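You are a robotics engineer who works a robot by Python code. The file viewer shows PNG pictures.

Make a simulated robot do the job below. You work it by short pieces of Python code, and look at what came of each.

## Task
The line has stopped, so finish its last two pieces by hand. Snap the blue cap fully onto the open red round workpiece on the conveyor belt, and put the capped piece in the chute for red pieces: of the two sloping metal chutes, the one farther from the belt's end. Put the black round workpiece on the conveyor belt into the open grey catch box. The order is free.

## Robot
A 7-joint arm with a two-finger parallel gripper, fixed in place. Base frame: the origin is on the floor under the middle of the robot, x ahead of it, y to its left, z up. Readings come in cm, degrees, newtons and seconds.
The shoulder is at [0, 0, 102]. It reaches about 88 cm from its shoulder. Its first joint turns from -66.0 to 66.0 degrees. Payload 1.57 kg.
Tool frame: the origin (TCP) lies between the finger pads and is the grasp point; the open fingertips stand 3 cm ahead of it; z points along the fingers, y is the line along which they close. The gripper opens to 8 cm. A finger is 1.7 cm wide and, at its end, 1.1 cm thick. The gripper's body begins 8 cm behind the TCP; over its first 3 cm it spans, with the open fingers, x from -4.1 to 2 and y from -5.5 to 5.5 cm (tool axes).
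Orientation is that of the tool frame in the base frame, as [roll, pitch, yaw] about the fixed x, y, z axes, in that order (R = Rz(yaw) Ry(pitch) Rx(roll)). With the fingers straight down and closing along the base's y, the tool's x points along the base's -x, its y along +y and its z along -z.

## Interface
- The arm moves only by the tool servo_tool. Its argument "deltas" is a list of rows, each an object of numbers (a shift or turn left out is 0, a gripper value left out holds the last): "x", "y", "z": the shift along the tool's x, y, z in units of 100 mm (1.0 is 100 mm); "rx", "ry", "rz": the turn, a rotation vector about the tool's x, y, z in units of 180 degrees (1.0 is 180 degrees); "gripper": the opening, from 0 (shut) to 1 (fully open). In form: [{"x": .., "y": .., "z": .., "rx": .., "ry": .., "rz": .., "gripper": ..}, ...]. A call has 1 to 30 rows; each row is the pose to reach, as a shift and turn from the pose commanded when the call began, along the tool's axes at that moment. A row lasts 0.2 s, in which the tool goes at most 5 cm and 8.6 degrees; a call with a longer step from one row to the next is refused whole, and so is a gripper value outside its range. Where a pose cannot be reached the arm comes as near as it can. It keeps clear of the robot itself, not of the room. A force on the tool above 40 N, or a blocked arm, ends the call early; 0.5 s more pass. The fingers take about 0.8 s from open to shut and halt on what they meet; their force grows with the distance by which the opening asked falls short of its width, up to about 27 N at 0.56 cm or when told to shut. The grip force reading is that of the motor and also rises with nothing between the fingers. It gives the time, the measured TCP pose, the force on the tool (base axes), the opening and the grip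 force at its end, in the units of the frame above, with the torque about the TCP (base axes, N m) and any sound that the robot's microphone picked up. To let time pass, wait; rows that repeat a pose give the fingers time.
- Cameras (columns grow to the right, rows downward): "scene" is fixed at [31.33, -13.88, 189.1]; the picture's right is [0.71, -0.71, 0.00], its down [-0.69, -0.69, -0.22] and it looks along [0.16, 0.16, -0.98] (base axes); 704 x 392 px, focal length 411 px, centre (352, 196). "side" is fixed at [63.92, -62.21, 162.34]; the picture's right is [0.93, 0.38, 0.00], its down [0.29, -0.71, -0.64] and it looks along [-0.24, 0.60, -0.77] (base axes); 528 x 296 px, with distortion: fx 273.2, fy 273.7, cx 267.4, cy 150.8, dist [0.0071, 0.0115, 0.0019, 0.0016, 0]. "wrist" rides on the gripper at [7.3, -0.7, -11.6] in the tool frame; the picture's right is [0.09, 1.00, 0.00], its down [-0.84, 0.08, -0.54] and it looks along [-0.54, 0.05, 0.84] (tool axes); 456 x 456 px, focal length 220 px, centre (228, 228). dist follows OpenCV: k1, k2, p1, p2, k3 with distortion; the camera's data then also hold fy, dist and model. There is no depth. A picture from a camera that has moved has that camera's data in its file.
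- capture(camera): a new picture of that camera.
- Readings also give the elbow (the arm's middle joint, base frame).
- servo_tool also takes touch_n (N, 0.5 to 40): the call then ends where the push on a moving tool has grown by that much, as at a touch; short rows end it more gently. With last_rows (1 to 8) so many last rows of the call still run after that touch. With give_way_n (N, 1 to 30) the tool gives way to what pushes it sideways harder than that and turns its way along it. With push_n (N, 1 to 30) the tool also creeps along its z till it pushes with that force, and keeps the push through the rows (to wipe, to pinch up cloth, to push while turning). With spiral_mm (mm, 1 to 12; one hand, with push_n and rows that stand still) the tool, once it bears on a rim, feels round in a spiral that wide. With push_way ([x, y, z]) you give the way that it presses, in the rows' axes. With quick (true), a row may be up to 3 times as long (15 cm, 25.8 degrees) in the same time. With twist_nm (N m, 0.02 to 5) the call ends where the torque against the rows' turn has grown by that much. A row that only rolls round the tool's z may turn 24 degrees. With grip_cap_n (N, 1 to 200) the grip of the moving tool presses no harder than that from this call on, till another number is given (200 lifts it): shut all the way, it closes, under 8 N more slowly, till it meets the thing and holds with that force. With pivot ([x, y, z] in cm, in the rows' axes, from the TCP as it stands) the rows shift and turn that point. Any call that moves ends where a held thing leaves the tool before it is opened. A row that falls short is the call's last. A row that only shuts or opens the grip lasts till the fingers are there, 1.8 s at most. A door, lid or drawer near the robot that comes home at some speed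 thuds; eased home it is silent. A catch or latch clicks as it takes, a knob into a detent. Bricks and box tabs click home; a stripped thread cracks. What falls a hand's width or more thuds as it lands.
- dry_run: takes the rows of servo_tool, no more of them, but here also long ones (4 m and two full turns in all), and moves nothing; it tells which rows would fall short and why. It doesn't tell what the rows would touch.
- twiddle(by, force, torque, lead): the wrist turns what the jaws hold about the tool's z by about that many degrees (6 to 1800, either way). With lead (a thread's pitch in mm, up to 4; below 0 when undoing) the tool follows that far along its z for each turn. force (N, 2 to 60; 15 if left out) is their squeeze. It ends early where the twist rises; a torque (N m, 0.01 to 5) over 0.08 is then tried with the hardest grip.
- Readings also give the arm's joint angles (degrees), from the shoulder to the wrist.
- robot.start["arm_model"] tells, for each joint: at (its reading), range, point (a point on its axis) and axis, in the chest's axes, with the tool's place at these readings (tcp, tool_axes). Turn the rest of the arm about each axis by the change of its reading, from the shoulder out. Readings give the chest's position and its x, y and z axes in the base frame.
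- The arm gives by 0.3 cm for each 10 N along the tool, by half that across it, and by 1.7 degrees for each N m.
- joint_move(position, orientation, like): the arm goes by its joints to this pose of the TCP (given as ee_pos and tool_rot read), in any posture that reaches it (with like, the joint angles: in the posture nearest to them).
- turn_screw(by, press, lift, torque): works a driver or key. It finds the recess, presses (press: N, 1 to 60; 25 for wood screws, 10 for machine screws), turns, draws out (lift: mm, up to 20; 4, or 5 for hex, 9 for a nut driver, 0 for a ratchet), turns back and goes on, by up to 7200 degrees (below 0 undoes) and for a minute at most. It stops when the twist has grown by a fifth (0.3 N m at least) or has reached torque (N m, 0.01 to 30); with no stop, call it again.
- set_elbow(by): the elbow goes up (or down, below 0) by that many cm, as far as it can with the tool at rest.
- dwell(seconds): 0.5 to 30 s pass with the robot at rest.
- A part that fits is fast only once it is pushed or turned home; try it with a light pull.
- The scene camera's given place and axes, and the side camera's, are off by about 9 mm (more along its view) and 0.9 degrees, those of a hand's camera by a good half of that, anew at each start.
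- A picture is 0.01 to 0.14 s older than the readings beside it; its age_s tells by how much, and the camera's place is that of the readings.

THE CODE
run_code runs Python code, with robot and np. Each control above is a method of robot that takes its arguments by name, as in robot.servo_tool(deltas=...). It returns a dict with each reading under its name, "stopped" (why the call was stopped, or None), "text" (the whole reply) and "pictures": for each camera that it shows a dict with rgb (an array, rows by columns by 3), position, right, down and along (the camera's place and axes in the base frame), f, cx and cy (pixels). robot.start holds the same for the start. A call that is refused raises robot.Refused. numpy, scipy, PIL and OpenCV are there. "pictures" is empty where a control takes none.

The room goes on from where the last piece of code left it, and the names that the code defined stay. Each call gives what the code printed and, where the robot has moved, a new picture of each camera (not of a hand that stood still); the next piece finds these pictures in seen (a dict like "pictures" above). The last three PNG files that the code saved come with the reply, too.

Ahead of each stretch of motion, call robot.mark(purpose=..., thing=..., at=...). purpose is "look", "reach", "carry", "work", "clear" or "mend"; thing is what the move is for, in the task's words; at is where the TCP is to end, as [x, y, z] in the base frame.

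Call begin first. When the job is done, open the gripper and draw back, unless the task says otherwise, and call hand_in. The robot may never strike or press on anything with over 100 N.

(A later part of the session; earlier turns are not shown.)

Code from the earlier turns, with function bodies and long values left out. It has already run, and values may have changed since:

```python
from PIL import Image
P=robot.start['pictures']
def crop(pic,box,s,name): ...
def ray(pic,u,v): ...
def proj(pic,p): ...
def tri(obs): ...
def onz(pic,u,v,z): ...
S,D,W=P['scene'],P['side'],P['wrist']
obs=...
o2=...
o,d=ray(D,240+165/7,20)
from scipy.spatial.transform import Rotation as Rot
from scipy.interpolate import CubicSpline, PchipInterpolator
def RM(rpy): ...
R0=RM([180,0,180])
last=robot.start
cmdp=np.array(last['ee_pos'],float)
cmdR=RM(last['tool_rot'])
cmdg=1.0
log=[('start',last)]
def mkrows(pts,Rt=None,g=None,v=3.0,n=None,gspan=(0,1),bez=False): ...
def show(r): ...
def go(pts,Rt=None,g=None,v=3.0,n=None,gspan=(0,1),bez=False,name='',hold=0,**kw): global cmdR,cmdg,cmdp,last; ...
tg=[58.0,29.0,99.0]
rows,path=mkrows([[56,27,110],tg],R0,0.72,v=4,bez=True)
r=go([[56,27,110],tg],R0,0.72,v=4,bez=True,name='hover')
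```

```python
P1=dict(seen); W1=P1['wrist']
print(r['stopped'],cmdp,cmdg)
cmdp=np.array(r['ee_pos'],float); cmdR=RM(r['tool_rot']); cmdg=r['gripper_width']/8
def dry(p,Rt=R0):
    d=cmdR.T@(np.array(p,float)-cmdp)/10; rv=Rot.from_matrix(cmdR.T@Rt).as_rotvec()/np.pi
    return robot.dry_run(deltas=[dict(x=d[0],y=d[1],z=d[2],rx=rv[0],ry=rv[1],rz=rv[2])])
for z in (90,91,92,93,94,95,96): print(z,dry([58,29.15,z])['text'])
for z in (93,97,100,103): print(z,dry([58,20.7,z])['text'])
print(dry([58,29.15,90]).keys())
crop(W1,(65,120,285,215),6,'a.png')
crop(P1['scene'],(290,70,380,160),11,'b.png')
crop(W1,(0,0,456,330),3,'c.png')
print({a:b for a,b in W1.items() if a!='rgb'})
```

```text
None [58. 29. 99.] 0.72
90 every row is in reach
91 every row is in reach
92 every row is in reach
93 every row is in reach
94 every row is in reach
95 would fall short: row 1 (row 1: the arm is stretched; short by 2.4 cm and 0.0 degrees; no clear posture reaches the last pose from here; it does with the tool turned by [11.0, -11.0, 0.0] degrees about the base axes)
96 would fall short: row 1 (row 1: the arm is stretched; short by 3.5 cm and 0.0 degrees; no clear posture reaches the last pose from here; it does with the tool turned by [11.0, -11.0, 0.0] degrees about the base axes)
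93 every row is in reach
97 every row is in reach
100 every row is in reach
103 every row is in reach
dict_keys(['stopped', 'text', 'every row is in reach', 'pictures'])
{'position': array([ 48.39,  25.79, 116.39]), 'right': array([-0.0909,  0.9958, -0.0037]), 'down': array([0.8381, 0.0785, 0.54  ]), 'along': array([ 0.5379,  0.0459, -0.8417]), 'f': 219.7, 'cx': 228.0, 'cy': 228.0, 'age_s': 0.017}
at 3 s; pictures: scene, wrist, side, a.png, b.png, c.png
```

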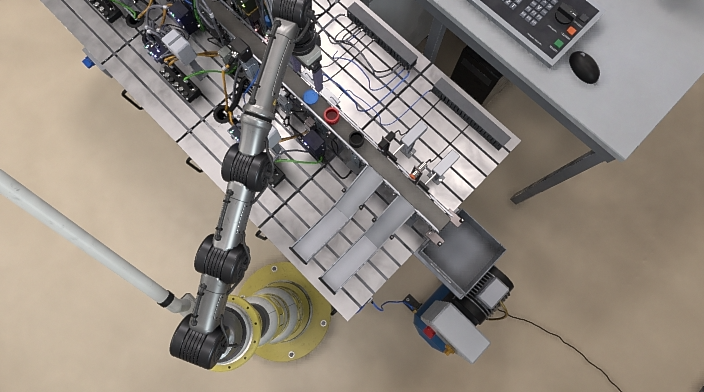

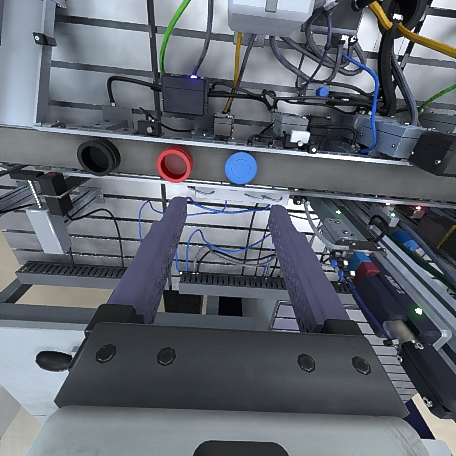

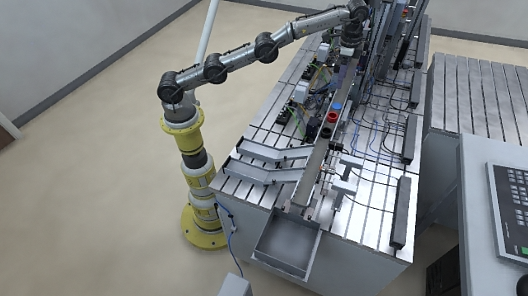

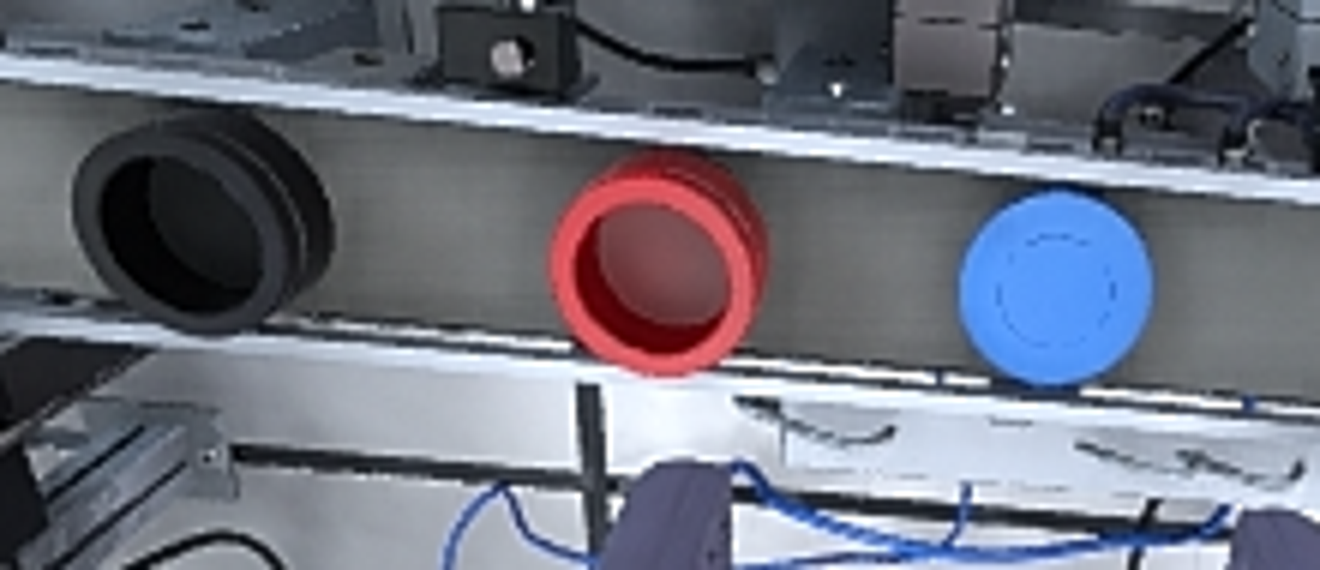

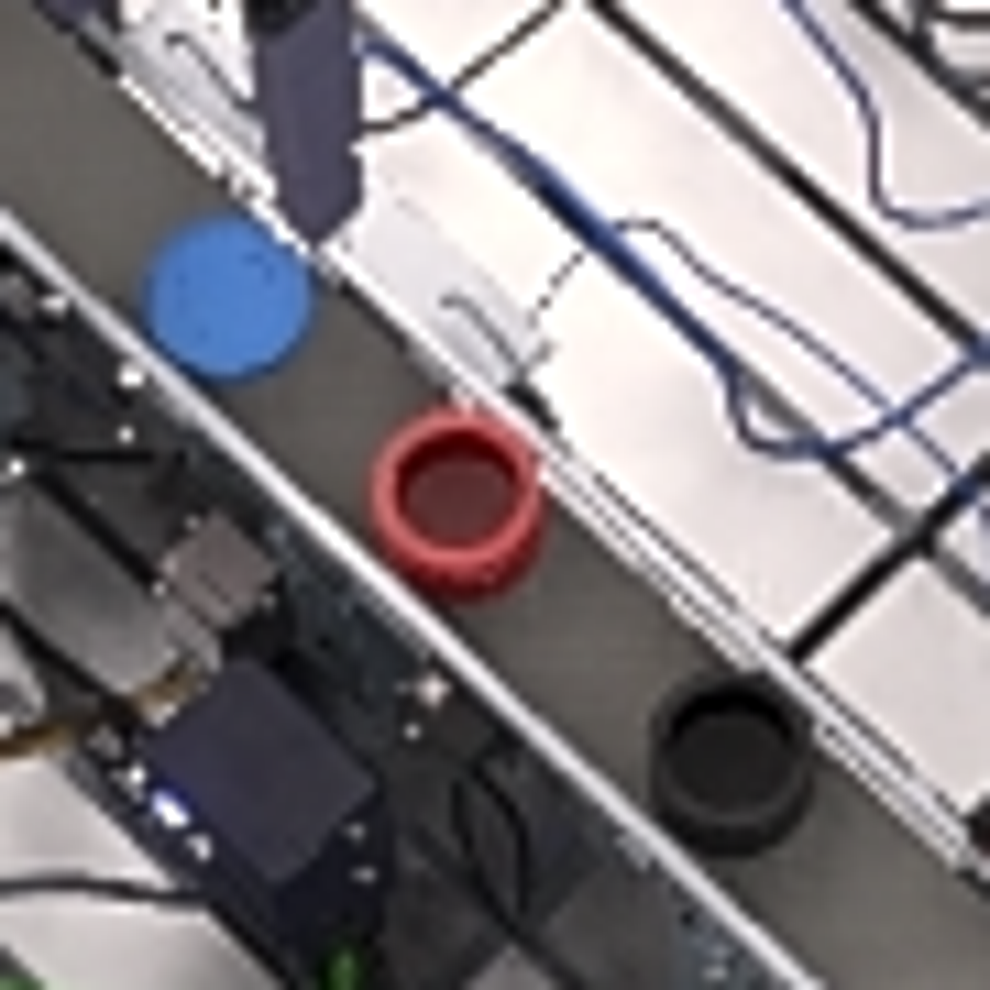

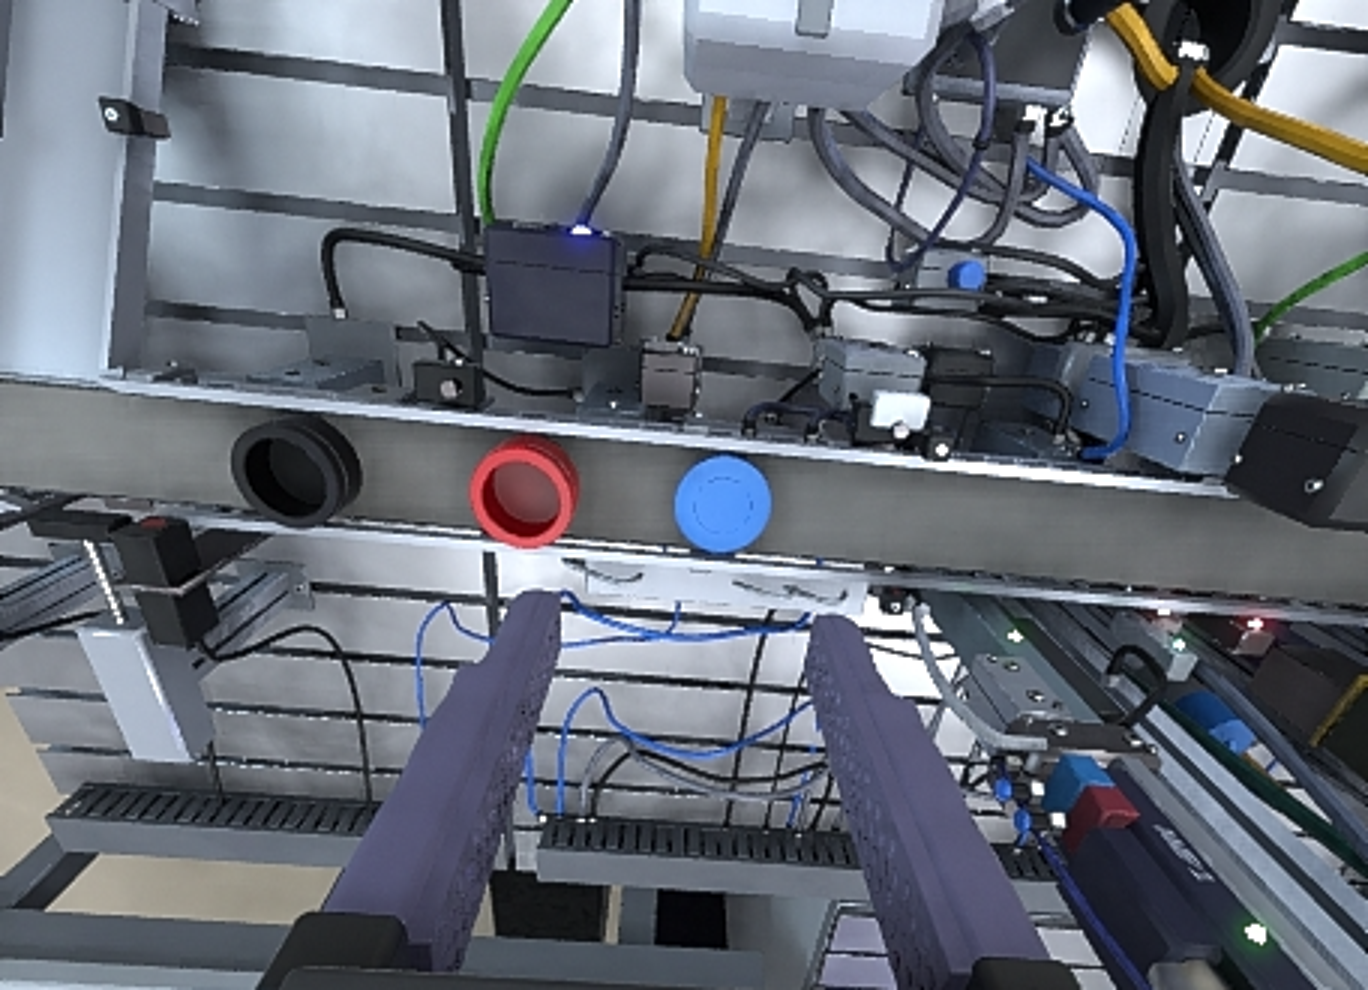

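```python
from scipy.ndimage import map_coordinates, gaussian_filter
from scipy.optimize import least_squares
def feat(pic,kind):
    a=pic['rgb'].astype(float);R,G,B=a[...,0],a[...,1],a[...,2]
    return {'blue':B-R,'B':B,'red':R-G,'R':R,'lum':0.3*R+0.59*G+0.11*B,'G':G}[kind]
def circfit(pic,kind,c,r,z,sign=-1,w=0.35,angs=None,it=3,ret=False):
    F=feat(pic,kind);c=np.array(c,float)
    A=np.radians(np.arange(0,360,5) if angs is None else angs)
    for _ in range(it):
        E=[];UV=[]
        for a in A:
            rr=np.linspace(r-w,r+w,41);pts=np.c_[c[0]+rr*np.cos(a),c[1]+rr*np.sin(a),np.full(41,z)]
            uv=proj(pic,pts);val=map_coordinates(F,[uv[:,1]-0.5,uv[:,0]-0.5],order=1)
            g=np.clip(sign*np.gradient(val),0,None)
            if g.max()<=0: continue
            g=np.clip(g-0.4*g.max(),0,None);re=(g*rr).sum()/g.sum()
            E.append([c[0]+re*np.cos(a),c[1]+re*np.sin(a)])
        E=np.array(E)
        s=least_squares(lambda q:np.linalg.norm(E-q[:2],axis=1)-q[2],[*c,r],loss='cauchy',f_scale=0.03)
        c=s.x[:2];r=s.x[2]
    out=(c.round(3),round(r,3),round(float(np.median(abs(s.fun))),3),proj(pic,[*c,z]).round(2))
    if ret: return out,proj(pic,np.c_[E,np.full(len(E),z)])[abs(s.fun)<0.08]
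    return out
print('cap W1',circfit(W1,'B',onz(W1,65+1056/6,120+288/6,87.8)[:2],2,87.8))
print('cap W0',circfit(W,'B',onz(W,315,230.5,87.8)[:2],2,87.8,angs=np.arange(50,235,5)))
print('cap S',circfit(P1['scene'],'blue',onz(S,290+228/11,70+298/11,87.8)[:2],2,87.8,w=0.6))
print('cap D',circfit(P1['side'],'blue',onz(D,300+515/14,90+220/14,87.8)[:2],2,87.8,w=0.9))
print('red W1 in',circfit(W1,'lum',onz(W1,65+653/6,120+278/6,89.85)[:2],1.5,89.85,sign=1,w=0.25))
print('red W0 in',circfit(W,'lum',onz(W,275.5,233.4,89.85)[:2],1.5,89.85,sign=1,w=0.3,angs=np.arange(150,420,5)))
print('red S in',circfit(P1['scene'],'lum',onz(S,300+379/12,80+412/12,89.85)[:2],1.5,89.85,sign=1,w=0.4))
print('red D in',circfit(P1['side'],'lum',onz(D,300+458/14,90+354/14,89.85)[:2],1.5,89.85,sign=1,w=0.5))
print('blk W1 in',circfit(W1,'lum',onz(W1,65+183/6,120+235/6,89.85)[:2],1.5,89.85,sign=1,w=0.25))
print('blk W0 in',circfit(W,'lum',onz(W,230.1,229.6,89.85)[:2],1.5,89.85,sign=1,w=0.25))
print('blk S in',circfit(P1['scene'],'lum',onz(S,300+680/12,80+696/12,89.85)[:2],1.5,89.85,sign=1,w=0.25))
```

```text
cap W1 (array([57.27 , 28.205]), np.float64(2.119), 0.01, array([240.93, 168.76]))
cap W0 (array([57.728, 28.903]), np.float64(2.101), 0.023, array([313.21, 232.07]))
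cap S (array([58.883, 29.203]), np.float64(2.032), 0.02, array([310.73,  97.14]))
cap D (array([57.552, 29.096]), np.float64(1.944), 0.069, array([336.84, 105.87]))
red W1 in (array([57.136, 19.869]), np.float64(1.579), 0.012, array([173.89, 166.72]))
red W0 in (array([57.472, 20.454]), np.float64(1.537), 0.026, array([275.81, 233.38]))
red S in (array([58.794, 20.978]), np.float64(1.52), 0.024, array([331.68, 114.46]))
red D in (array([57.459, 20.411]), np.float64(1.454), 0.051, array([332.53, 115.4 ]))
blk W1 in (array([57.143, 10.513]), np.float64(1.567), 0.011, array([ 95.32, 159.66]))
blk W0 in (array([57.485, 11.226]), np.float64(1.55), 0.026, array([230.06, 229.76]))
blk S in (array([58.776, 11.885]), np.float64(1.545), 0.037, array([356.52, 137.92]))
at 3 s; pictures: none, as the robot has not moved
```

```python
def gam(pic,g=0.7):
    return (255*(pic['rgb']/255.)**g).astype(np.uint8)
def side_by(items,name):
    ims=[]
    for a,box,s in items:
        im=Image.fromarray(a['rgb'] if isinstance(a,dict) else a).crop(box);ims.append(im.resize((im.width*s,im.height*s),Image.BICUBIC))
    out=Image.new('RGB',(sum(i.width for i in ims),max(i.height for i in ims)));x=0
    for i in ims: out.paste(i,(x,0));x+=i.width
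    out.save(name)
side_by([(gam(W),(125,185,185,275),10),(gam(W),(270,195,330,285),10)],'a.png')
side_by([(gam(W1),(135,185,195,275),10),(gam(W1),(260,195,320,285),10)],'b.png')
side_by([(gam(D),(265,20,315,95),12),(gam(P1['side']),(320,35,375,110),12)],'c.png')
for nm,rr in log: print(rr['ee_pos'],rr['tool_rot'],rr['joint angles'])
for rr,Wp in ((robot.start,W),(r,W1)):
    R=RM(rr['tool_rot']);print(R.T@(Wp['position']-rr['ee_pos']),R.T@Wp['right'],R.T@Wp['down'],R.T@Wp['along'])
c=robot.capture(camera='wrist');print(c['text'],c['pictures']['wrist']['position'])
AM=robot.start['arm_model']
def fk(q):
    T=np.eye(4)
    for qi,q0,p,a in zip(q,AM['at'],AM['point'],AM['axis']):
        R=Rot.from_rotvec(np.radians(qi-q0)*np.array(a)/np.linalg.norm(a)).as_matrix();M=np.eye(4);M[:3,:3]=R;M[:3,3]=np.array(p)-R@p;T=T@M
    return (T@np.r_[AM['tcp'],1])[:3]+[0,0,102],T[:3,:3]@np.array(AM['tool_axes']).T
print(fk(r['joint angles']))
```

```text
[40.95, 9.2, 114.67] [179.9, 0.1, 180.0] [-12.7, 12.8, 6.2, 76.3, 0.0, 84.7, 12.7]
[55.52, 26.31, 104.71] [-180.0, 0.1, 179.9] [-25.4, 67.3, -8.1, 15.1, -0.1, 105.8, 25.5]
[  7.31965575  -0.53964374 -11.66375259] [0.09420387 0.99559476 0.00387323] [-0.83664679  0.08124539 -0.54159963] [-0.53963397  0.04773308  0.84052771]
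[  7.10868528  -0.5324434  -11.6924248 ] [0.09264418 0.99563983 0.00353831] [-0.83890292  0.07996264 -0.53853666] [-0.53634921  0.04683874  0.84263739]
taken [ 48.39  25.79 116.39]
(array([ 55.59469617,  26.3561901 , 104.65954288]), array([[-9.99997393e-01,  2.15764540e-03, -8.11883582e-04],
       [ 2.15942392e-03,  9.99995334e-01, -2.18365256e-03],
       [ 8.07198216e-04, -2.18543004e-03, -9.99997296e-01]]))
at 3 s; pictures: a.png, b.png, c.png
```

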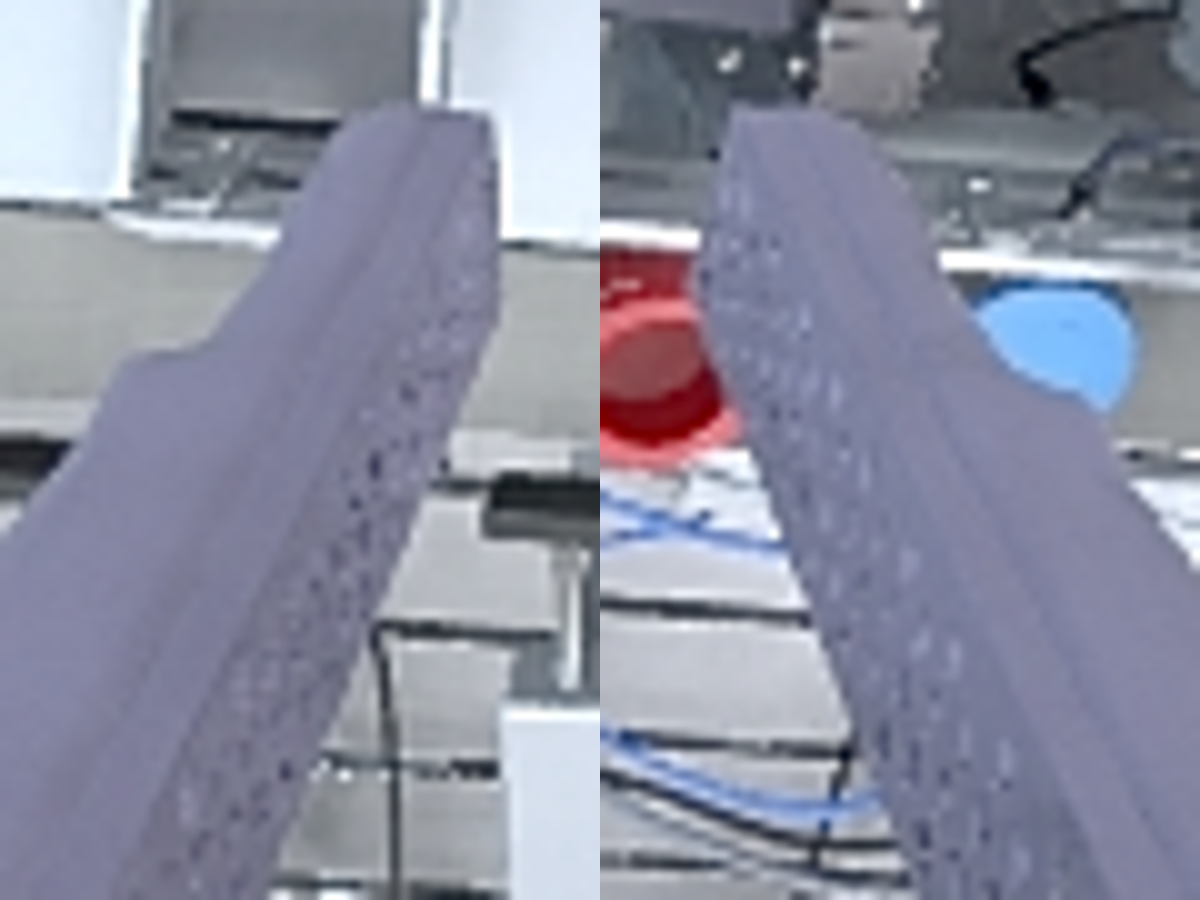

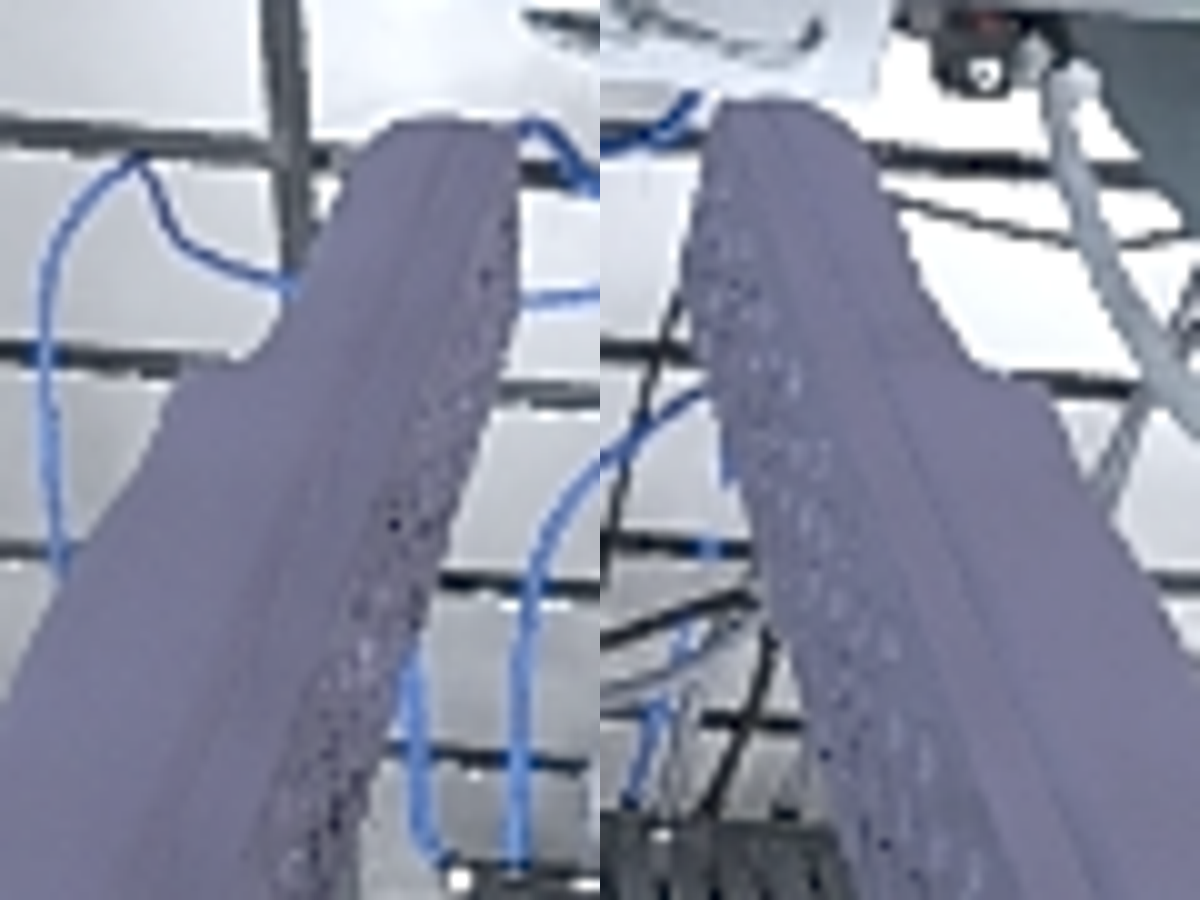

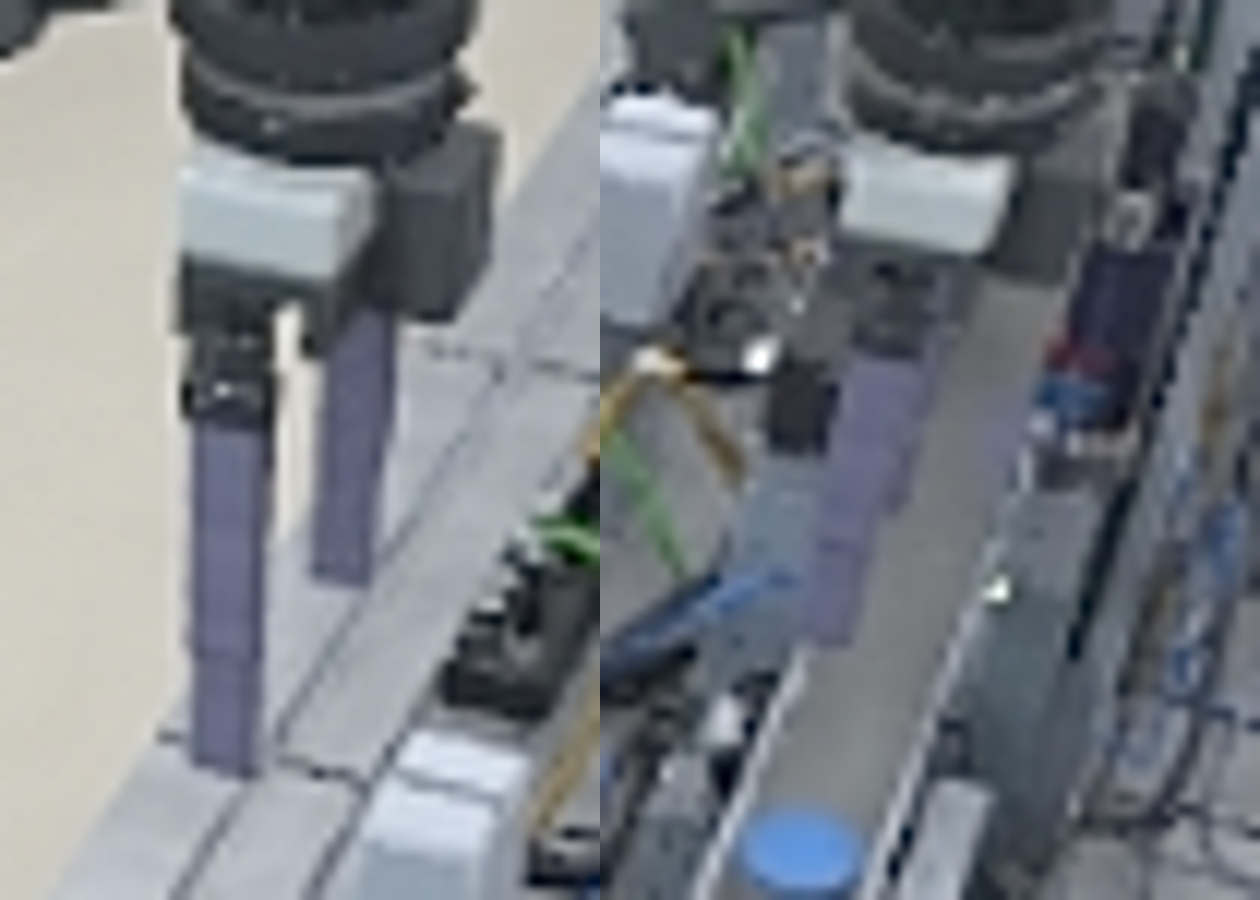

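```python
S1,D1=P1['scene'],P1['side']
Mt=np.array([7.25,-0.6,-11.65]); 
MR=np.array([[0.0934,0.9956,0.0037],[-0.8378,0.0806,-0.5401],[-0.538,0.0473,0.8416]]).T
u_,_,v_=np.linalg.svd(MR);MR=u_@v_
stations=[(robot.start,W),(r,W1)]
# observations: name -> {cam:(u,v,sigma)}
O={
'cap':{'W1':(240.93,168.76,.1),'W0':(313.21,232.07,.3),'S':(310.73,97.14,.15),'D':(336.84,105.87,.3)},
'red':{'W1':(173.89,166.72,.1),'W0':(275.81,233.38,.3),'S':(331.68,114.46,.2),'D':(332.53,115.4,.3)},
'blk':{'W1':(95.32,159.66,.1),'W0':(230.06,229.76,.25),'S':(356.52,137.92,.2),'D':(326.7,130.8,.4)},
}
def add(name,cam,u,v,s=0.5): O.setdefault(name,{})[cam]=(u,v,s)
for k,o in obs.items():
    if k in('red','black','cap'): continue
    for pic,u,v in o: add(k,'S' if pic is S else 'D' if pic is D else 'W0',u,v,0.7)
add('screw1','W1',111/3,114/3)
add('ledblue','W1',581/3,230/3);add('ledblue','W0',250+177/5,80+485/5);add('ledblue','S',290+168/11,70+808/11)
add('ledg','W1',1016/3,635/3);add('ledg','W0',250+617/5,80+892/5);add('ledg','D',320+(996-600)/12,35+588/12)
add('ledg2','W1',1256/3,933/3);add('ledg2','W0',250+876/5,80+1216/5);add('ledg2','D',240+845/7,370/7);add('ledg2','S',140+686/5,98/5)
add('ledr','W1',1256/3,624/3);add('ledr','W0',250+861/5,80+870/5);add('ledr','S',140+581/5,150/5)
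add('bbscrew','W1',1314/3,486/3);add('bbscrew','W0',250+921/5,80+804/5)
add('scr','W1',940/3,449/3);add('scr','W0',250+548/5,80+712/5)
# tool points: (station, cam, point in tool, u,v, sigma)
TP=[(0,'W',(.85,-4,3),174.0,196.3,.5),(0,'W',(-.85,-4,3),174.9,216,1),(0,'W',(.85,4,3),283.3,205.5,.5),(0,'W',(-.85,4,3),279.4,225,1),
(1,'W',(.85,-3.09,3),186.7,197.5,.5),(1,'W',(-.85,-3.09,3),187,216.5,1),(1,'W',(.85,3.09,3),271.3,204.8,.5),(1,'W',(-.85,3.09,3),267.8,224,1),
(0,'D',(0,-5.0,3),265+224/12,20+772/12,.5),(0,'D',(0,4,3),265+340/12,20+583/12,.5),(1,'D',(0,-4.1,3),320+226/12,35+645/12,.5),
(1,'S',(.8,-4.1,3),290+318/11,70+247/11,.6)]
def adj(pic,x):
    R=Rot.from_rotvec(np.radians(x[3:6])).as_matrix();q=dict(pic);q['position']=pic['position']+x[:3]
    for k in('right','down','along'): q[k]=R@pic[k]
    return q
def mount(x): return Mt+x[:3],Rot.from_rotvec(np.radians(x[3:6])).as_matrix()@MR
def wcam(p,R,xm,pic=W):
    t,M=mount(xm);A=R@M;q=dict(pic);q.update(position=p+R@t,right=A[:,0],down=A[:,1],along=A[:,2]);return q
def toolpose(rr,pic):
    p1,R1=np.array(rr['ee_pos']),RM(rr['tool_rot'])
    A=np.array([pic['right'],pic['down'],pic['along']]).T;R3=Rot.from_matrix(A@MR.T).as_matrix()
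    R=Rot.from_matrix([R1,R3]).mean().as_matrix();p3=pic['position']-R@Mt
    return (2*p1+p3)/3,R
def BA():
    global xm,xs,xd,PT,cams,poses
    names=list(O);ns=len(stations);tp=[toolpose(*s) for s in stations]
    def build(x):
        c={'S':adj(S,x[6:12]),'D':adj(D,x[12:18])};ps=[]
        for i in range(ns):
            e=x[18+6*i:24+6*i];p=tp[i][0]+e[:3];R=Rot.from_rotvec(np.radians(e[3:])).as_matrix()@tp[i][1];ps.append((p,R));c['W%d'%i]=wcam(p,R,x[:6],stations[i][1])
        return c,ps
    n0=18+6*ns;c,_=build(np.zeros(n0))
    x0=np.r_[np.zeros(n0),np.concatenate([tri([(c[k],u,v) for k,(u,v,s) in O[n].items()])[0] for n in names])]
    def f(x):
        c,ps=build(x);res=[]
        for j,n in enumerate(names):
            for k,(u,v,s) in O[n].items(): res+=list((proj(c[k],x[n0+3*j:n0+3*j+3])-(u,v))/s)
        for i,k,pt,u,v,s in TP: res+=list((proj(c['W%d'%i if k=='W' else k],ps[i][0]+ps[i][1]@pt)-(u,v))/s)
        res=np.array(res);res=np.sign(res)*np.sqrt(8*np.log1p(res**2/8))
        pri=x[:n0]/np.r_[[.35]*3,[.35]*3,[.6,.6,1],[.6]*3,[.6,.8,.8],[.6]*3,([.05]*3+[.08]*3)*ns]
        return np.r_[res,pri]
    s=least_squares(f,x0);x=s.x;xm,xs,xd=x[:6],x[6:12],x[12:18];cams,poses=build(x)
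    sd=np.sqrt(np.diag(np.linalg.inv(s.jac.T@s.jac)))
    PT={n:x[n0+3*j:n0+3*j+3] for j,n in enumerate(names)}
    print('cost',2*s.cost,len(s.fun)-len(x));print(x[:n0].reshape(-1,6).round(2));print(sd[:6].round(2))
    for j,n in enumerate(names): print(n,PT[n].round(2),sd[n0+3*j:n0+3*j+3].round(2),{k:(proj(cams[k],PT[n])-(u,v)).round(1).tolist() for k,(u,v,s_) in O[n].items()})
    for i,k,pt,u,v,s_ in TP: print(i,k,pt,(proj(cams['W%d'%i if k=='W' else k],poses[i][0]+poses[i][1]@pt)-(u,v)).round(1))
BA()
```

```text
cost 63.06967934485607 97
[[ 0.48 -0.11  0.06 -0.08  0.33  0.08]
 [-1.02 -0.13  0.54 -0.28  0.85 -0.09]
 [-0.61  0.86  0.13 -0.15  0.3   0.37]
 [ 0.02 -0.   -0.01  0.02  0.   -0.01]
 [-0.01  0.    0.01 -0.01  0.01  0.01]]
[0.06 0.06 0.07 0.19 0.21 0.15]
cap [56.1  27.95 89.15] [0.09 0.08 0.15] {'W1': [-0.0, -0.0], 'W0': [0.1, -0.1], 'S': [0.1, -0.1], 'D': [-0.0, 0.0]}
red [56.09 19.97 90.76] [0.08 0.07 0.13] {'W1': [-0.0, 0.0], 'W0': [0.2, -0.1], 'S': [0.0, 0.1], 'D': [0.1, -0.0]}
blk [56.08 11.   90.78] [0.09 0.08 0.13] {'W1': [-0.0, 0.0], 'W0': [0.0, -0.0], 'S': [-0.0, -0.0], 'D': [-0.1, 0.1]}
ch1_kneeL [40.9   4.28 80.48] [0.16 0.16 0.45] {'S': [-1.0, -1.4], 'D': [0.8, 0.5], 'W0': [-0.9, -0.5]}
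ch2_kneeR [ 40.98 -12.29  81.87] [0.18 0.18 0.35] {'S': [2.1, 0.1], 'D': [-0.2, -0.7], 'W0': [0.4, -0.3]}
screw1 [45.06  4.55 85.19] [0.12 0.13 0.19] {'S': [0.2, 0.1], 'D': [-0.0, -0.6], 'W0': [-1.0, 0.7], 'W1': [0.2, -0.2]}
screw2 [45.03 -1.72 84.75] [0.16 0.14 0.34] {'S': [0.0, 0.2], 'D': [-0.1, -0.1], 'W0': [0.1, 0.1]}
screw3 [45.06 -6.38 84.76] [0.16 0.15 0.33] {'S': [-0.0, 0.2], 'D': [0.4, -0.1], 'W0': [-0.0, -0.1]}
screw4 [ 45.01 -12.65  84.86] [0.17 0.17 0.31] {'S': [0.0, -0.1], 'D': [0.1, 0.0], 'W0': [-0.1, -0.1]}
tabscrew [ 51.9  -22.2   87.18] [0.19 0.19 0.28] {'S': [-0.2, -0.2], 'D': [0.2, 0.2], 'W0': [-0.2, -0.1]}
ch1_endL [24.57  4.54 81.48] [0.17 0.15 0.45] {'S': [-0.7, 0.1], 'D': [-0.2, -0.0], 'W0': [-0.2, 0.3]}
ch1_endR [24.65 -1.51 81.67] [0.17 0.16 0.4 ] {'S': [-0.8, -0.1], 'D': [-0.4, 0.2], 'W0': [-0.3, 0.3]}
ch2_endL [24.56 -6.66 81.54] [0.17 0.17 0.37] {'S': [-0.5, 0.2], 'D': [-0.1, 0.0], 'W0': [-0.1, 0.2]}
ch2_endR [ 24.65 -12.45  81.99] [0.18 0.19 0.34] {'S': [-0.1, 0.2], 'D': [0.1, -0.1], 'W0': [0.0, 0.1]}
box_near_far [ 47.88 -35.65  82.05] [0.25 0.25 0.54] {'S': [0.0, -0.2], 'D': [-0.2, 0.0]}
box_far_far [ 63.78 -35.84  82.29] [0.27 0.25 0.55] {'S': [0.0, -0.1], 'D': [-0.1, 0.0]}
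box_far_near [ 63.66 -20.61  82.78] [0.25 0.23 0.52] {'S': [-0.1, 0.4], 'D': [0.4, -0.1]}
box_near_near [ 48.19 -20.37  82.61] [0.2  0.2  0.32] {'S': [1.6, -0.1], 'D': [0.3, -0.6], 'W0': [0.2, -0.8]}
tablecorner [ 22.1  -19.51  77.54] [0.26 0.25 0.62] {'S': [0.0, -0.1], 'D': [-0.2, 0.0]}
ledblue [46.99 21.31 84.  ] [0.1  0.1  0.23] {'W1': [-0.1, 0.1], 'W0': [0.5, -0.0], 'S': [0.3, 0.3]}
ledg [59.44 40.44 92.13] [0.17 0.21 0.29] {'W1': [-0.1, -0.1], 'W0': [0.2, 0.2], 'D': [-0.0, 0.3]}
ledg2 [ 59.25  39.55 106.79] [0.15 0.17 0.14] {'W1': [0.3, 0.0], 'W0': [-0.5, 0.1], 'D': [0.5, 0.4], 'S': [-0.1, 0.4]}
ledr [59.05 52.39 89.81] [0.21 0.38 0.41] {'W1': [-0.1, 0.1], 'W0': [0.1, 0.0], 'S': [-0.2, 0.0]}
bbscrew [51.76 45.34 95.96] [0.12 0.31 0.31] {'W1': [0.0, 0.0], 'W0': [-0.0, -0.0]}
scr [53.   36.23 89.29] [0.13 0.17 0.33] {'W1': [0.1, -0.1], 'W0': [-0.1, 0.1]}
0 W (0.85, -4, 3) [0.2 0. ]
0 W (-0.85, -4, 3) [0.1 0.8]
0 W (0.85, 4, 3) [0.1 0.1]
0 W (-0.85, 4, 3) [-1.   0.1]
1 W (0.85, -3.09, 3) [ 0.1 -0.1]
1 W (-0.85, -3.09, 3) [0.  1.3]
1 W (0.85, 3.09, 3) [-0.1 -0.3]
1 W (-0.85, 3.09, 3) [-0.9  0.2]
0 D (0, -5.0, 3) [-0.3 -0. ]
0 D (0, 4, 3) [-0.2  0. ]
1 D (0, -4.1, 3) [-0.7 -0.5]
1 S (0.8, -4.1, 3) [-0.9  0.5]
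at 3 s; pictures: none, as the robot has not moved
```

```python
cmdp,cmdR=poses[1][0].copy(),R0
def safe(pts,Rt=None,g=None,**kw):
    rows,path=mkrows(pts,Rt,g,**{k:v for k,v in kw.items() if k in('v','n','gspan','bez')})
    t=robot.dry_run(deltas=rows)['text']
    assert 'every row is in reach' in t,t
    return go(pts,Rt,g,**kw)
tg=[56.1,27.95,94.3]
robot.mark(purpose='reach',thing='blue cap',at=tg)
r2=safe([tg],R0,0.66,v=2.2,name='above cap')
```

```text
time_s: 4.5
ee_pos: [55.96, 27.98, 94.35]
tool_rot: [-179.8, -0.1, 179.9]
ft_force: [-1.0, 0.3, -0.3]
moment: [-0.03, 0.03, -0.01]
gripper_width: 5.29
finger_force: 0.1
joint angles: [-26.5, 58.9, 4.0, 34.7, -0.1, 82.7, 26.6]
elbow: [30.0, 15.18, 117.56]
joints allow a turn about the tool's z of: [140.0, -190.0]
chest position: [-0.11, -0.02, 102.01]
chest axes: [[1.0, 0.0, 0.0], [0.0, 1.0, 0.0], [0.0, 0.0, 1.0]]
at 5 s; pictures: scene, wrist, side
```

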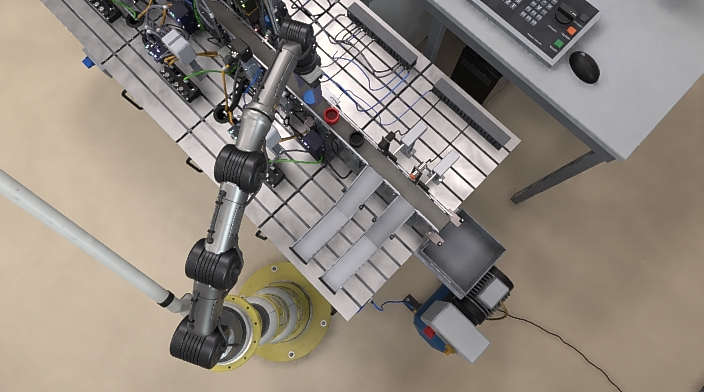

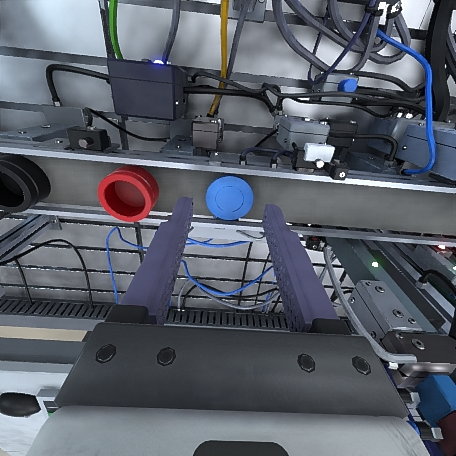

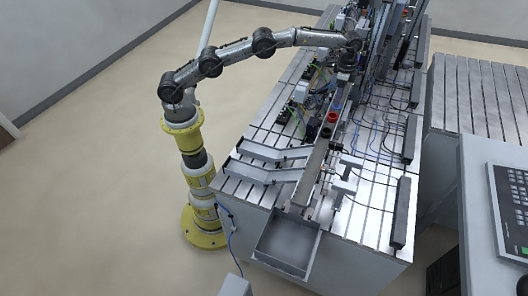

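```python
def avgcap(cam,n=4):
    ps=[robot.capture(camera=cam)['pictures'][cam] for _ in range(n)]
    q=dict(ps[0]);q['rgb']=np.mean([p['rgb'] for p in ps],0).round().astype(np.uint8);return q
W2=avgcap('wrist');D2=avgcap('side');S2=avgcap('scene')
stations.append((r2,W2)); tp2=toolpose(r2,W2); print(tp2[0],fk(r2['joint angles'])[0])
C2=wcam(*tp2,xm,W2)
a=circfit(C2,'B',[56.1,27.95],2,89.15,w=.2);print(a);add('cap','W2',*a[3],.1)
a=circfit(C2,'lum',[56.1,19.97],1.5,90.76,sign=1,w=.2);print(a);add('red','W2',*a[3],.1)
print(circfit(C2,'R',[56.1,19.97],2,90.76,sign=-1,w=.15))
crop(gam(C2,.75),(90,150,290,240),7,'a.png')
crop(gam(C2,.6),(195,165,265,235),14,'b.png')
crop(W2,(0,0,456,330),3,'c.png')
```

```text
[56.05953623 27.97478096 94.40371269] [56.06320727 27.90829596 94.32219325]
(array([56.114, 28.07 ]), np.float64(2.001), 0.008, array([229.55, 199.34]))
(array([56.099, 20.095]), np.float64(1.5), 0.011, array([125.07, 199.27]))
(array([56.149, 20.07 ]), np.float64(2.008), 0.023, array([124.86, 199.85]))
at 5 s; pictures: a.png, b.png, c.png
```

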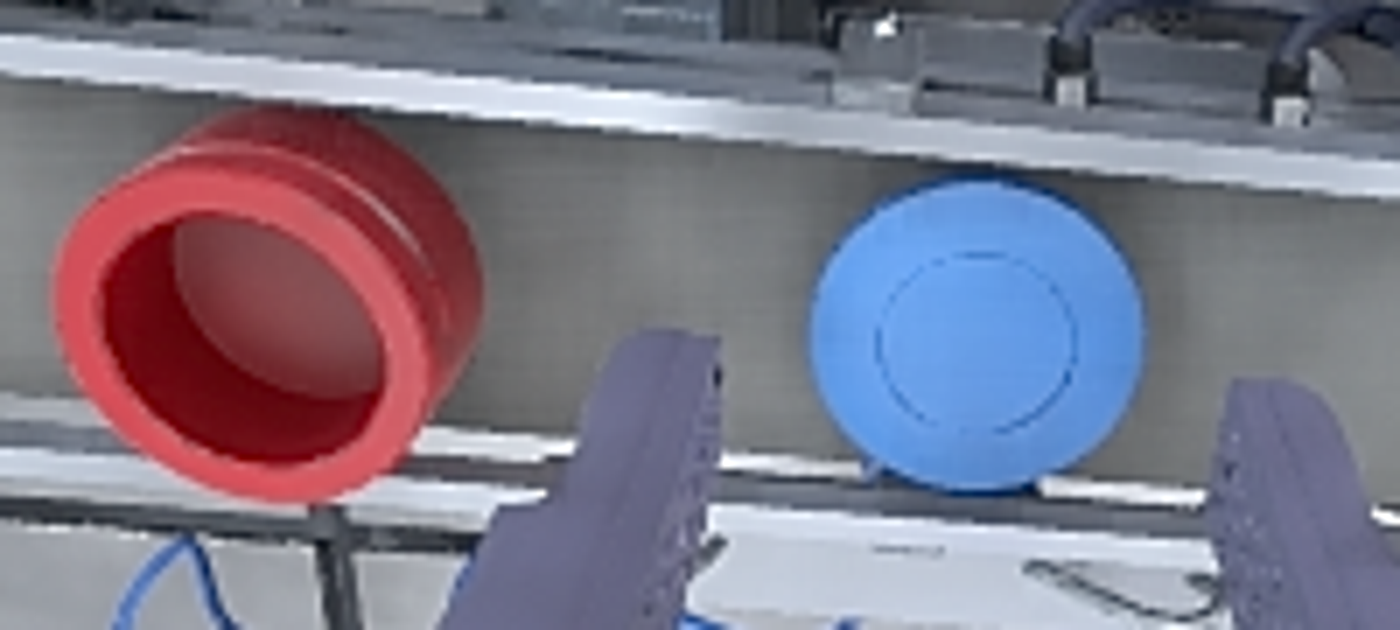

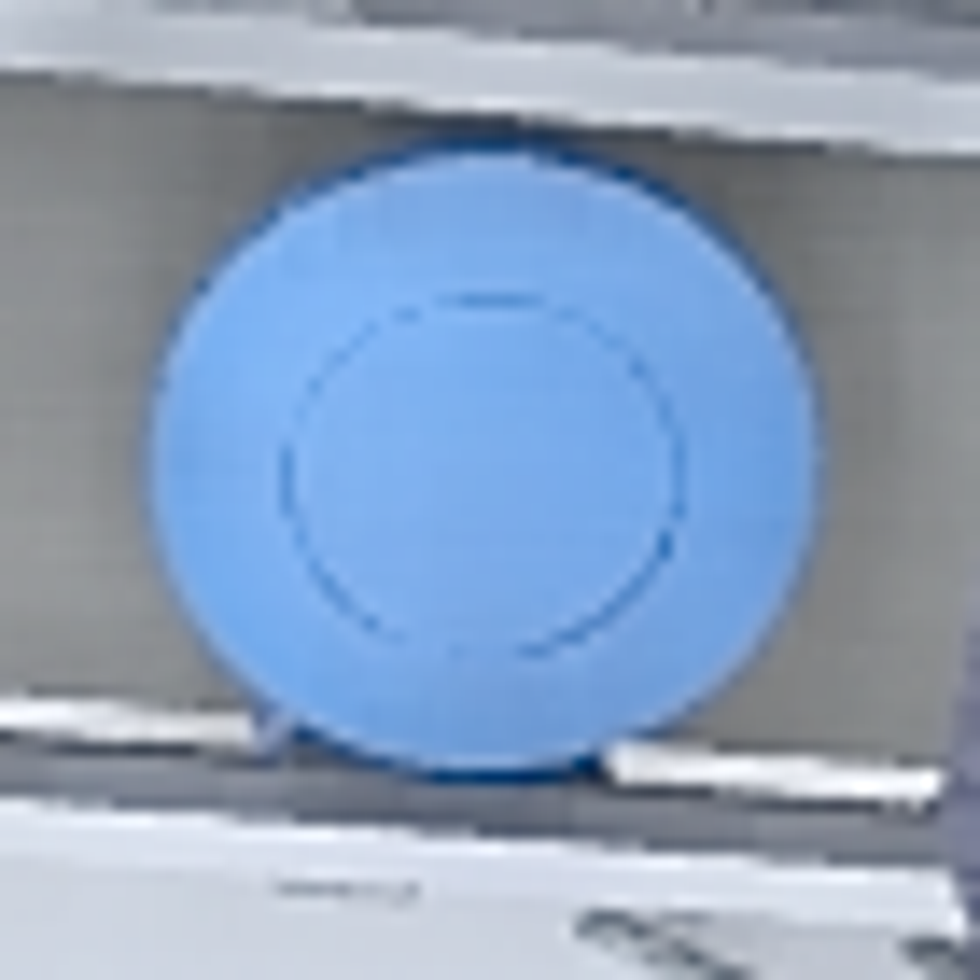

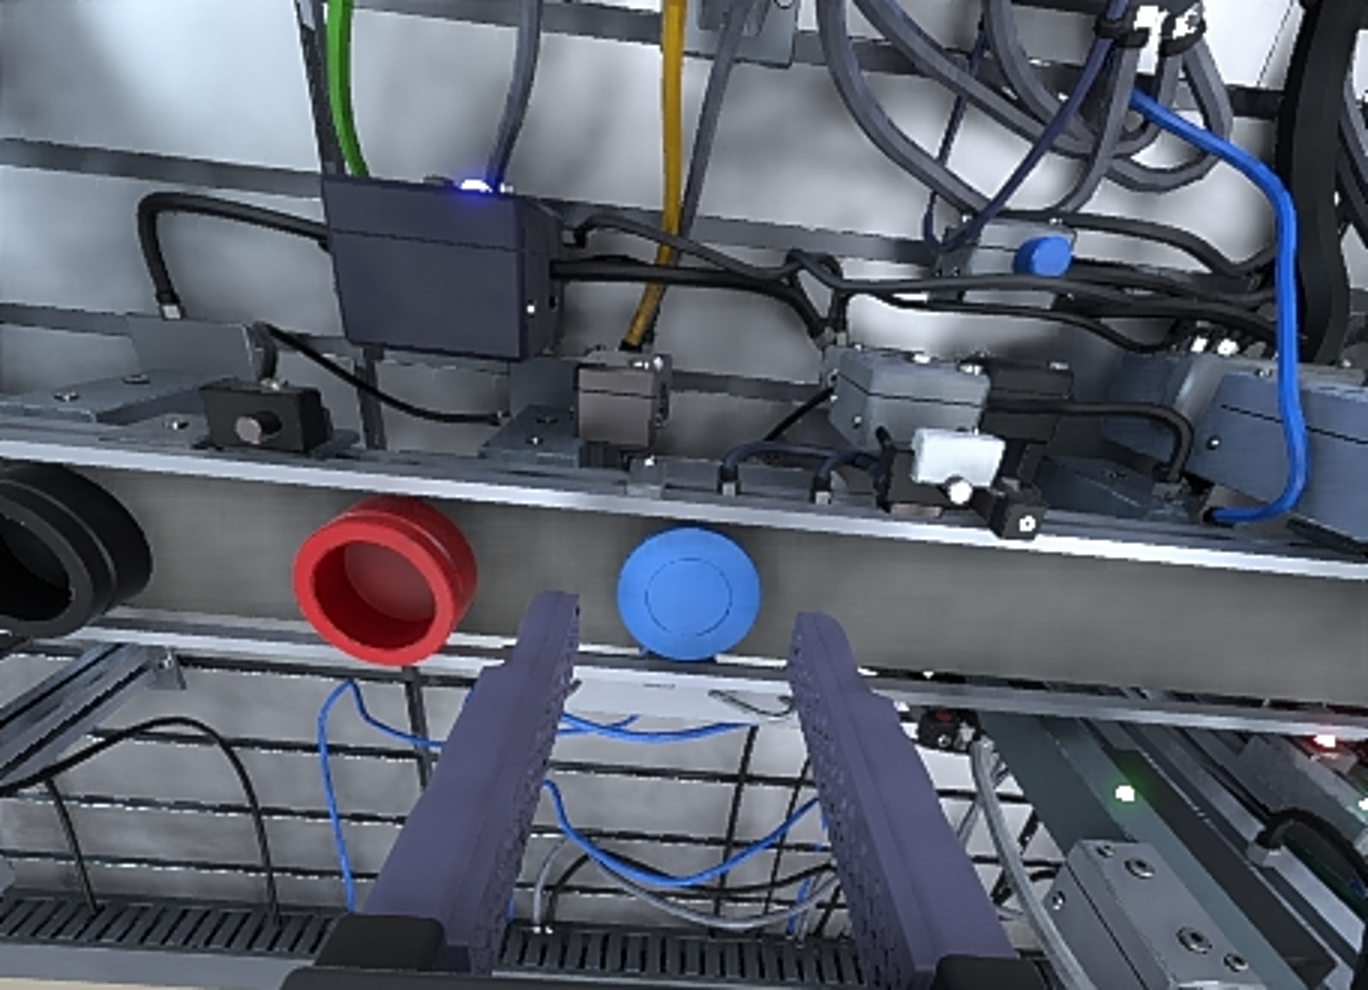

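```python
add('ledg','W2',1125/3,793/3);add('ledr','W2',1326/3,741/3);add('scr','W2',1026/3,523/3);add('ledblue','W2',476/3,187/3,.8)
add('knob','W2',250/3,429/3,.3);add('knob','W1',65+508/6,120+60/6,.3);add('knob','S',290+432/11,70+690/11,.4)
add('scr2','W2',960/3,490/3,.4);add('scr2','W1',899/3,430/3,.4)
add('blueknob','W2',1049/3,256/3,.4);add('blueknob','W1',969/3,275/3,.4)
TP+=[(2,'W',(.85,-2.645,3),90+720/7,150+336/7,.5),(2,'W',(.85,2.645,3),90+1232/7,150+380/7,.5)]
import io,contextlib
def qBA():
    b=io.StringIO()
    with contextlib.redirect_stdout(b): BA()
    L=b.getvalue().split('\n');print('\n'.join(L[:8+len(stations)]))
qBA()
C2=cams['W2'];print(poses[2][0],Rot.from_matrix(poses[2][1]).as_euler('xyz',degrees=True))
print(circfit(C2,'B',PT['cap'][:2],2,PT['cap'][2],w=.2),circfit(C2,'lum',PT['red'][:2],1.5,PT['red'][2],sign=1,w=.2))
# vertical profile down the red wall and the cap's edge
for nm,ang,kind in(('red',130,'red'),('red',100,'red'),('cap',180,'blue'),('cap',160,'blue')):
    zs=np.arange(PT[nm][2]+.3,87.6,-.1);a=np.radians(ang)
    uv=proj(C2,np.c_[np.full(len(zs),PT[nm][0]+2*np.cos(a)),np.full(len(zs),PT[nm][1]+2*np.sin(a)),zs])
    print(nm,[(round(z,1),int(v)) for z,v in zip(zs.tolist(),map_coordinates(feat(C2,kind),[uv[:,1]-.5,uv[:,0]-.5],order=1))])
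crop(gam(D2,.8),(315,80,360,140),16,'a.png')
```

```text
cost 158.75000737879918 118
[[ 0.47 -0.15  0.09 -0.18  0.33  0.04]
 [-1.07 -0.65  0.55 -0.01  0.82 -0.02]
 [-0.57  0.75  0.17 -0.12  0.25  0.41]
 [ 0.02  0.01 -0.01  0.    0.01 -0.01]
 [-0.01  0.05  0.01 -0.    0.01  0.02]
 [-0.   -0.05  0.    0.01 -0.01 -0.  ]]
[0.05 0.05 0.06 0.16 0.17 0.14]
cap [56.11 28.02 89.15] [0.07 0.05 0.12] {'W1': [-0.0, -0.0], 'W0': [0.2, -0.0], 'S': [0.1, -0.1], 'D': [-0.1, -0.0], 'W2': [0.0, 0.0]}
red [56.11 20.04 90.71] [0.06 0.05 0.09] {'W1': [0.0, 0.0], 'W0': [0.2, -0.0], 'S': [-0.0, 0.1], 'D': [0.1, -0.0], 'W2': [-0.0, -0.0]}
blk [56.11 11.05 90.69] [0.07 0.06 0.1 ] {'W1': [-0.0, 0.0], 'W0': [0.0, -0.0], 'S': [-0.1, -0.0], 'D': [-0.1, 0.2]}
[56.05477549 27.92133225 94.40579489] [-1.79887996e+02 -4.82793802e-02  1.79917595e+02]
(array([56.107, 28.016]), np.float64(1.997), 0.008, array([229.56, 199.34])) (array([56.111, 20.038]), np.float64(1.499), 0.011, array([125.08, 199.27]))
red [(91.0, 116), (90.9, 108), (90.8, 101), (90.7, 95), (90.6, 90), (90.5, 88), (90.4, 84), (90.3, 76), (90.2, 65), (90.1, 59), (90.0, 55), (89.9, 59), (89.8, 64), (89.7, 67), (89.6, 68), (89.5, 68), (89.4, 66), (89.3, 65), (89.2, 63), (89.1, 61), (89.0, 59), (88.9, 55), (88.8, 49), (88.7, 40), (88.6, 28), (88.5, 17), (88.4, 8), (88.3, 3), (88.2, 0), (88.1, -1), (88.0, -1), (87.9, -1), (87.8, -1), (87.7, -1), (87.6, -1)]
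red [(91.0, 117), (90.9, 112), (90.8, 106), (90.7, 96), (90.6, 87), (90.5, 81), (90.4, 80), (90.3, 80), (90.2, 82), (90.1, 84), (90.0, 84), (89.9, 80), (89.8, 75), (89.7, 71), (89.6, 68), (89.5, 66), (89.4, 64), (89.3, 63), (89.2, 62), (89.1, 59), (89.0, 56), (88.9, 51), (88.8, 44), (88.7, 36), (88.6, 27), (88.5, 19), (88.4, 12), (88.3, 5), (88.2, 1), (88.1, 0), (88.0, 0), (87.9, -1), (87.8, -1), (87.7, -1), (87.6, -1)]
cap [(89.5, 123), (89.4, 114), (89.3, 104), (89.2, 90), (89.1, 73), (89.0, 57), (88.9, 44), (88.8, 30), (88.7, 24), (88.6, 20), (88.5, 18), (88.4, 20), (88.3, 22), (88.2, 24), (88.1, 25), (88.0, 27), (87.9, 27), (87.8, 27), (87.7, 27)]
cap [(89.5, 122), (89.4, 113), (89.3, 100), (89.2, 87), (89.1, 71), (89.0, 55), (88.9, 42), (88.8, 30), (88.7, 20), (88.6, 15), (88.5, 10), (88.4, 11), (88.3, 12), (88.2, 14), (88.1, 17), (88.0, 20), (87.9, 22), (87.8, 24), (87.7, 26)]
at 5 s; pictures: a.png
```

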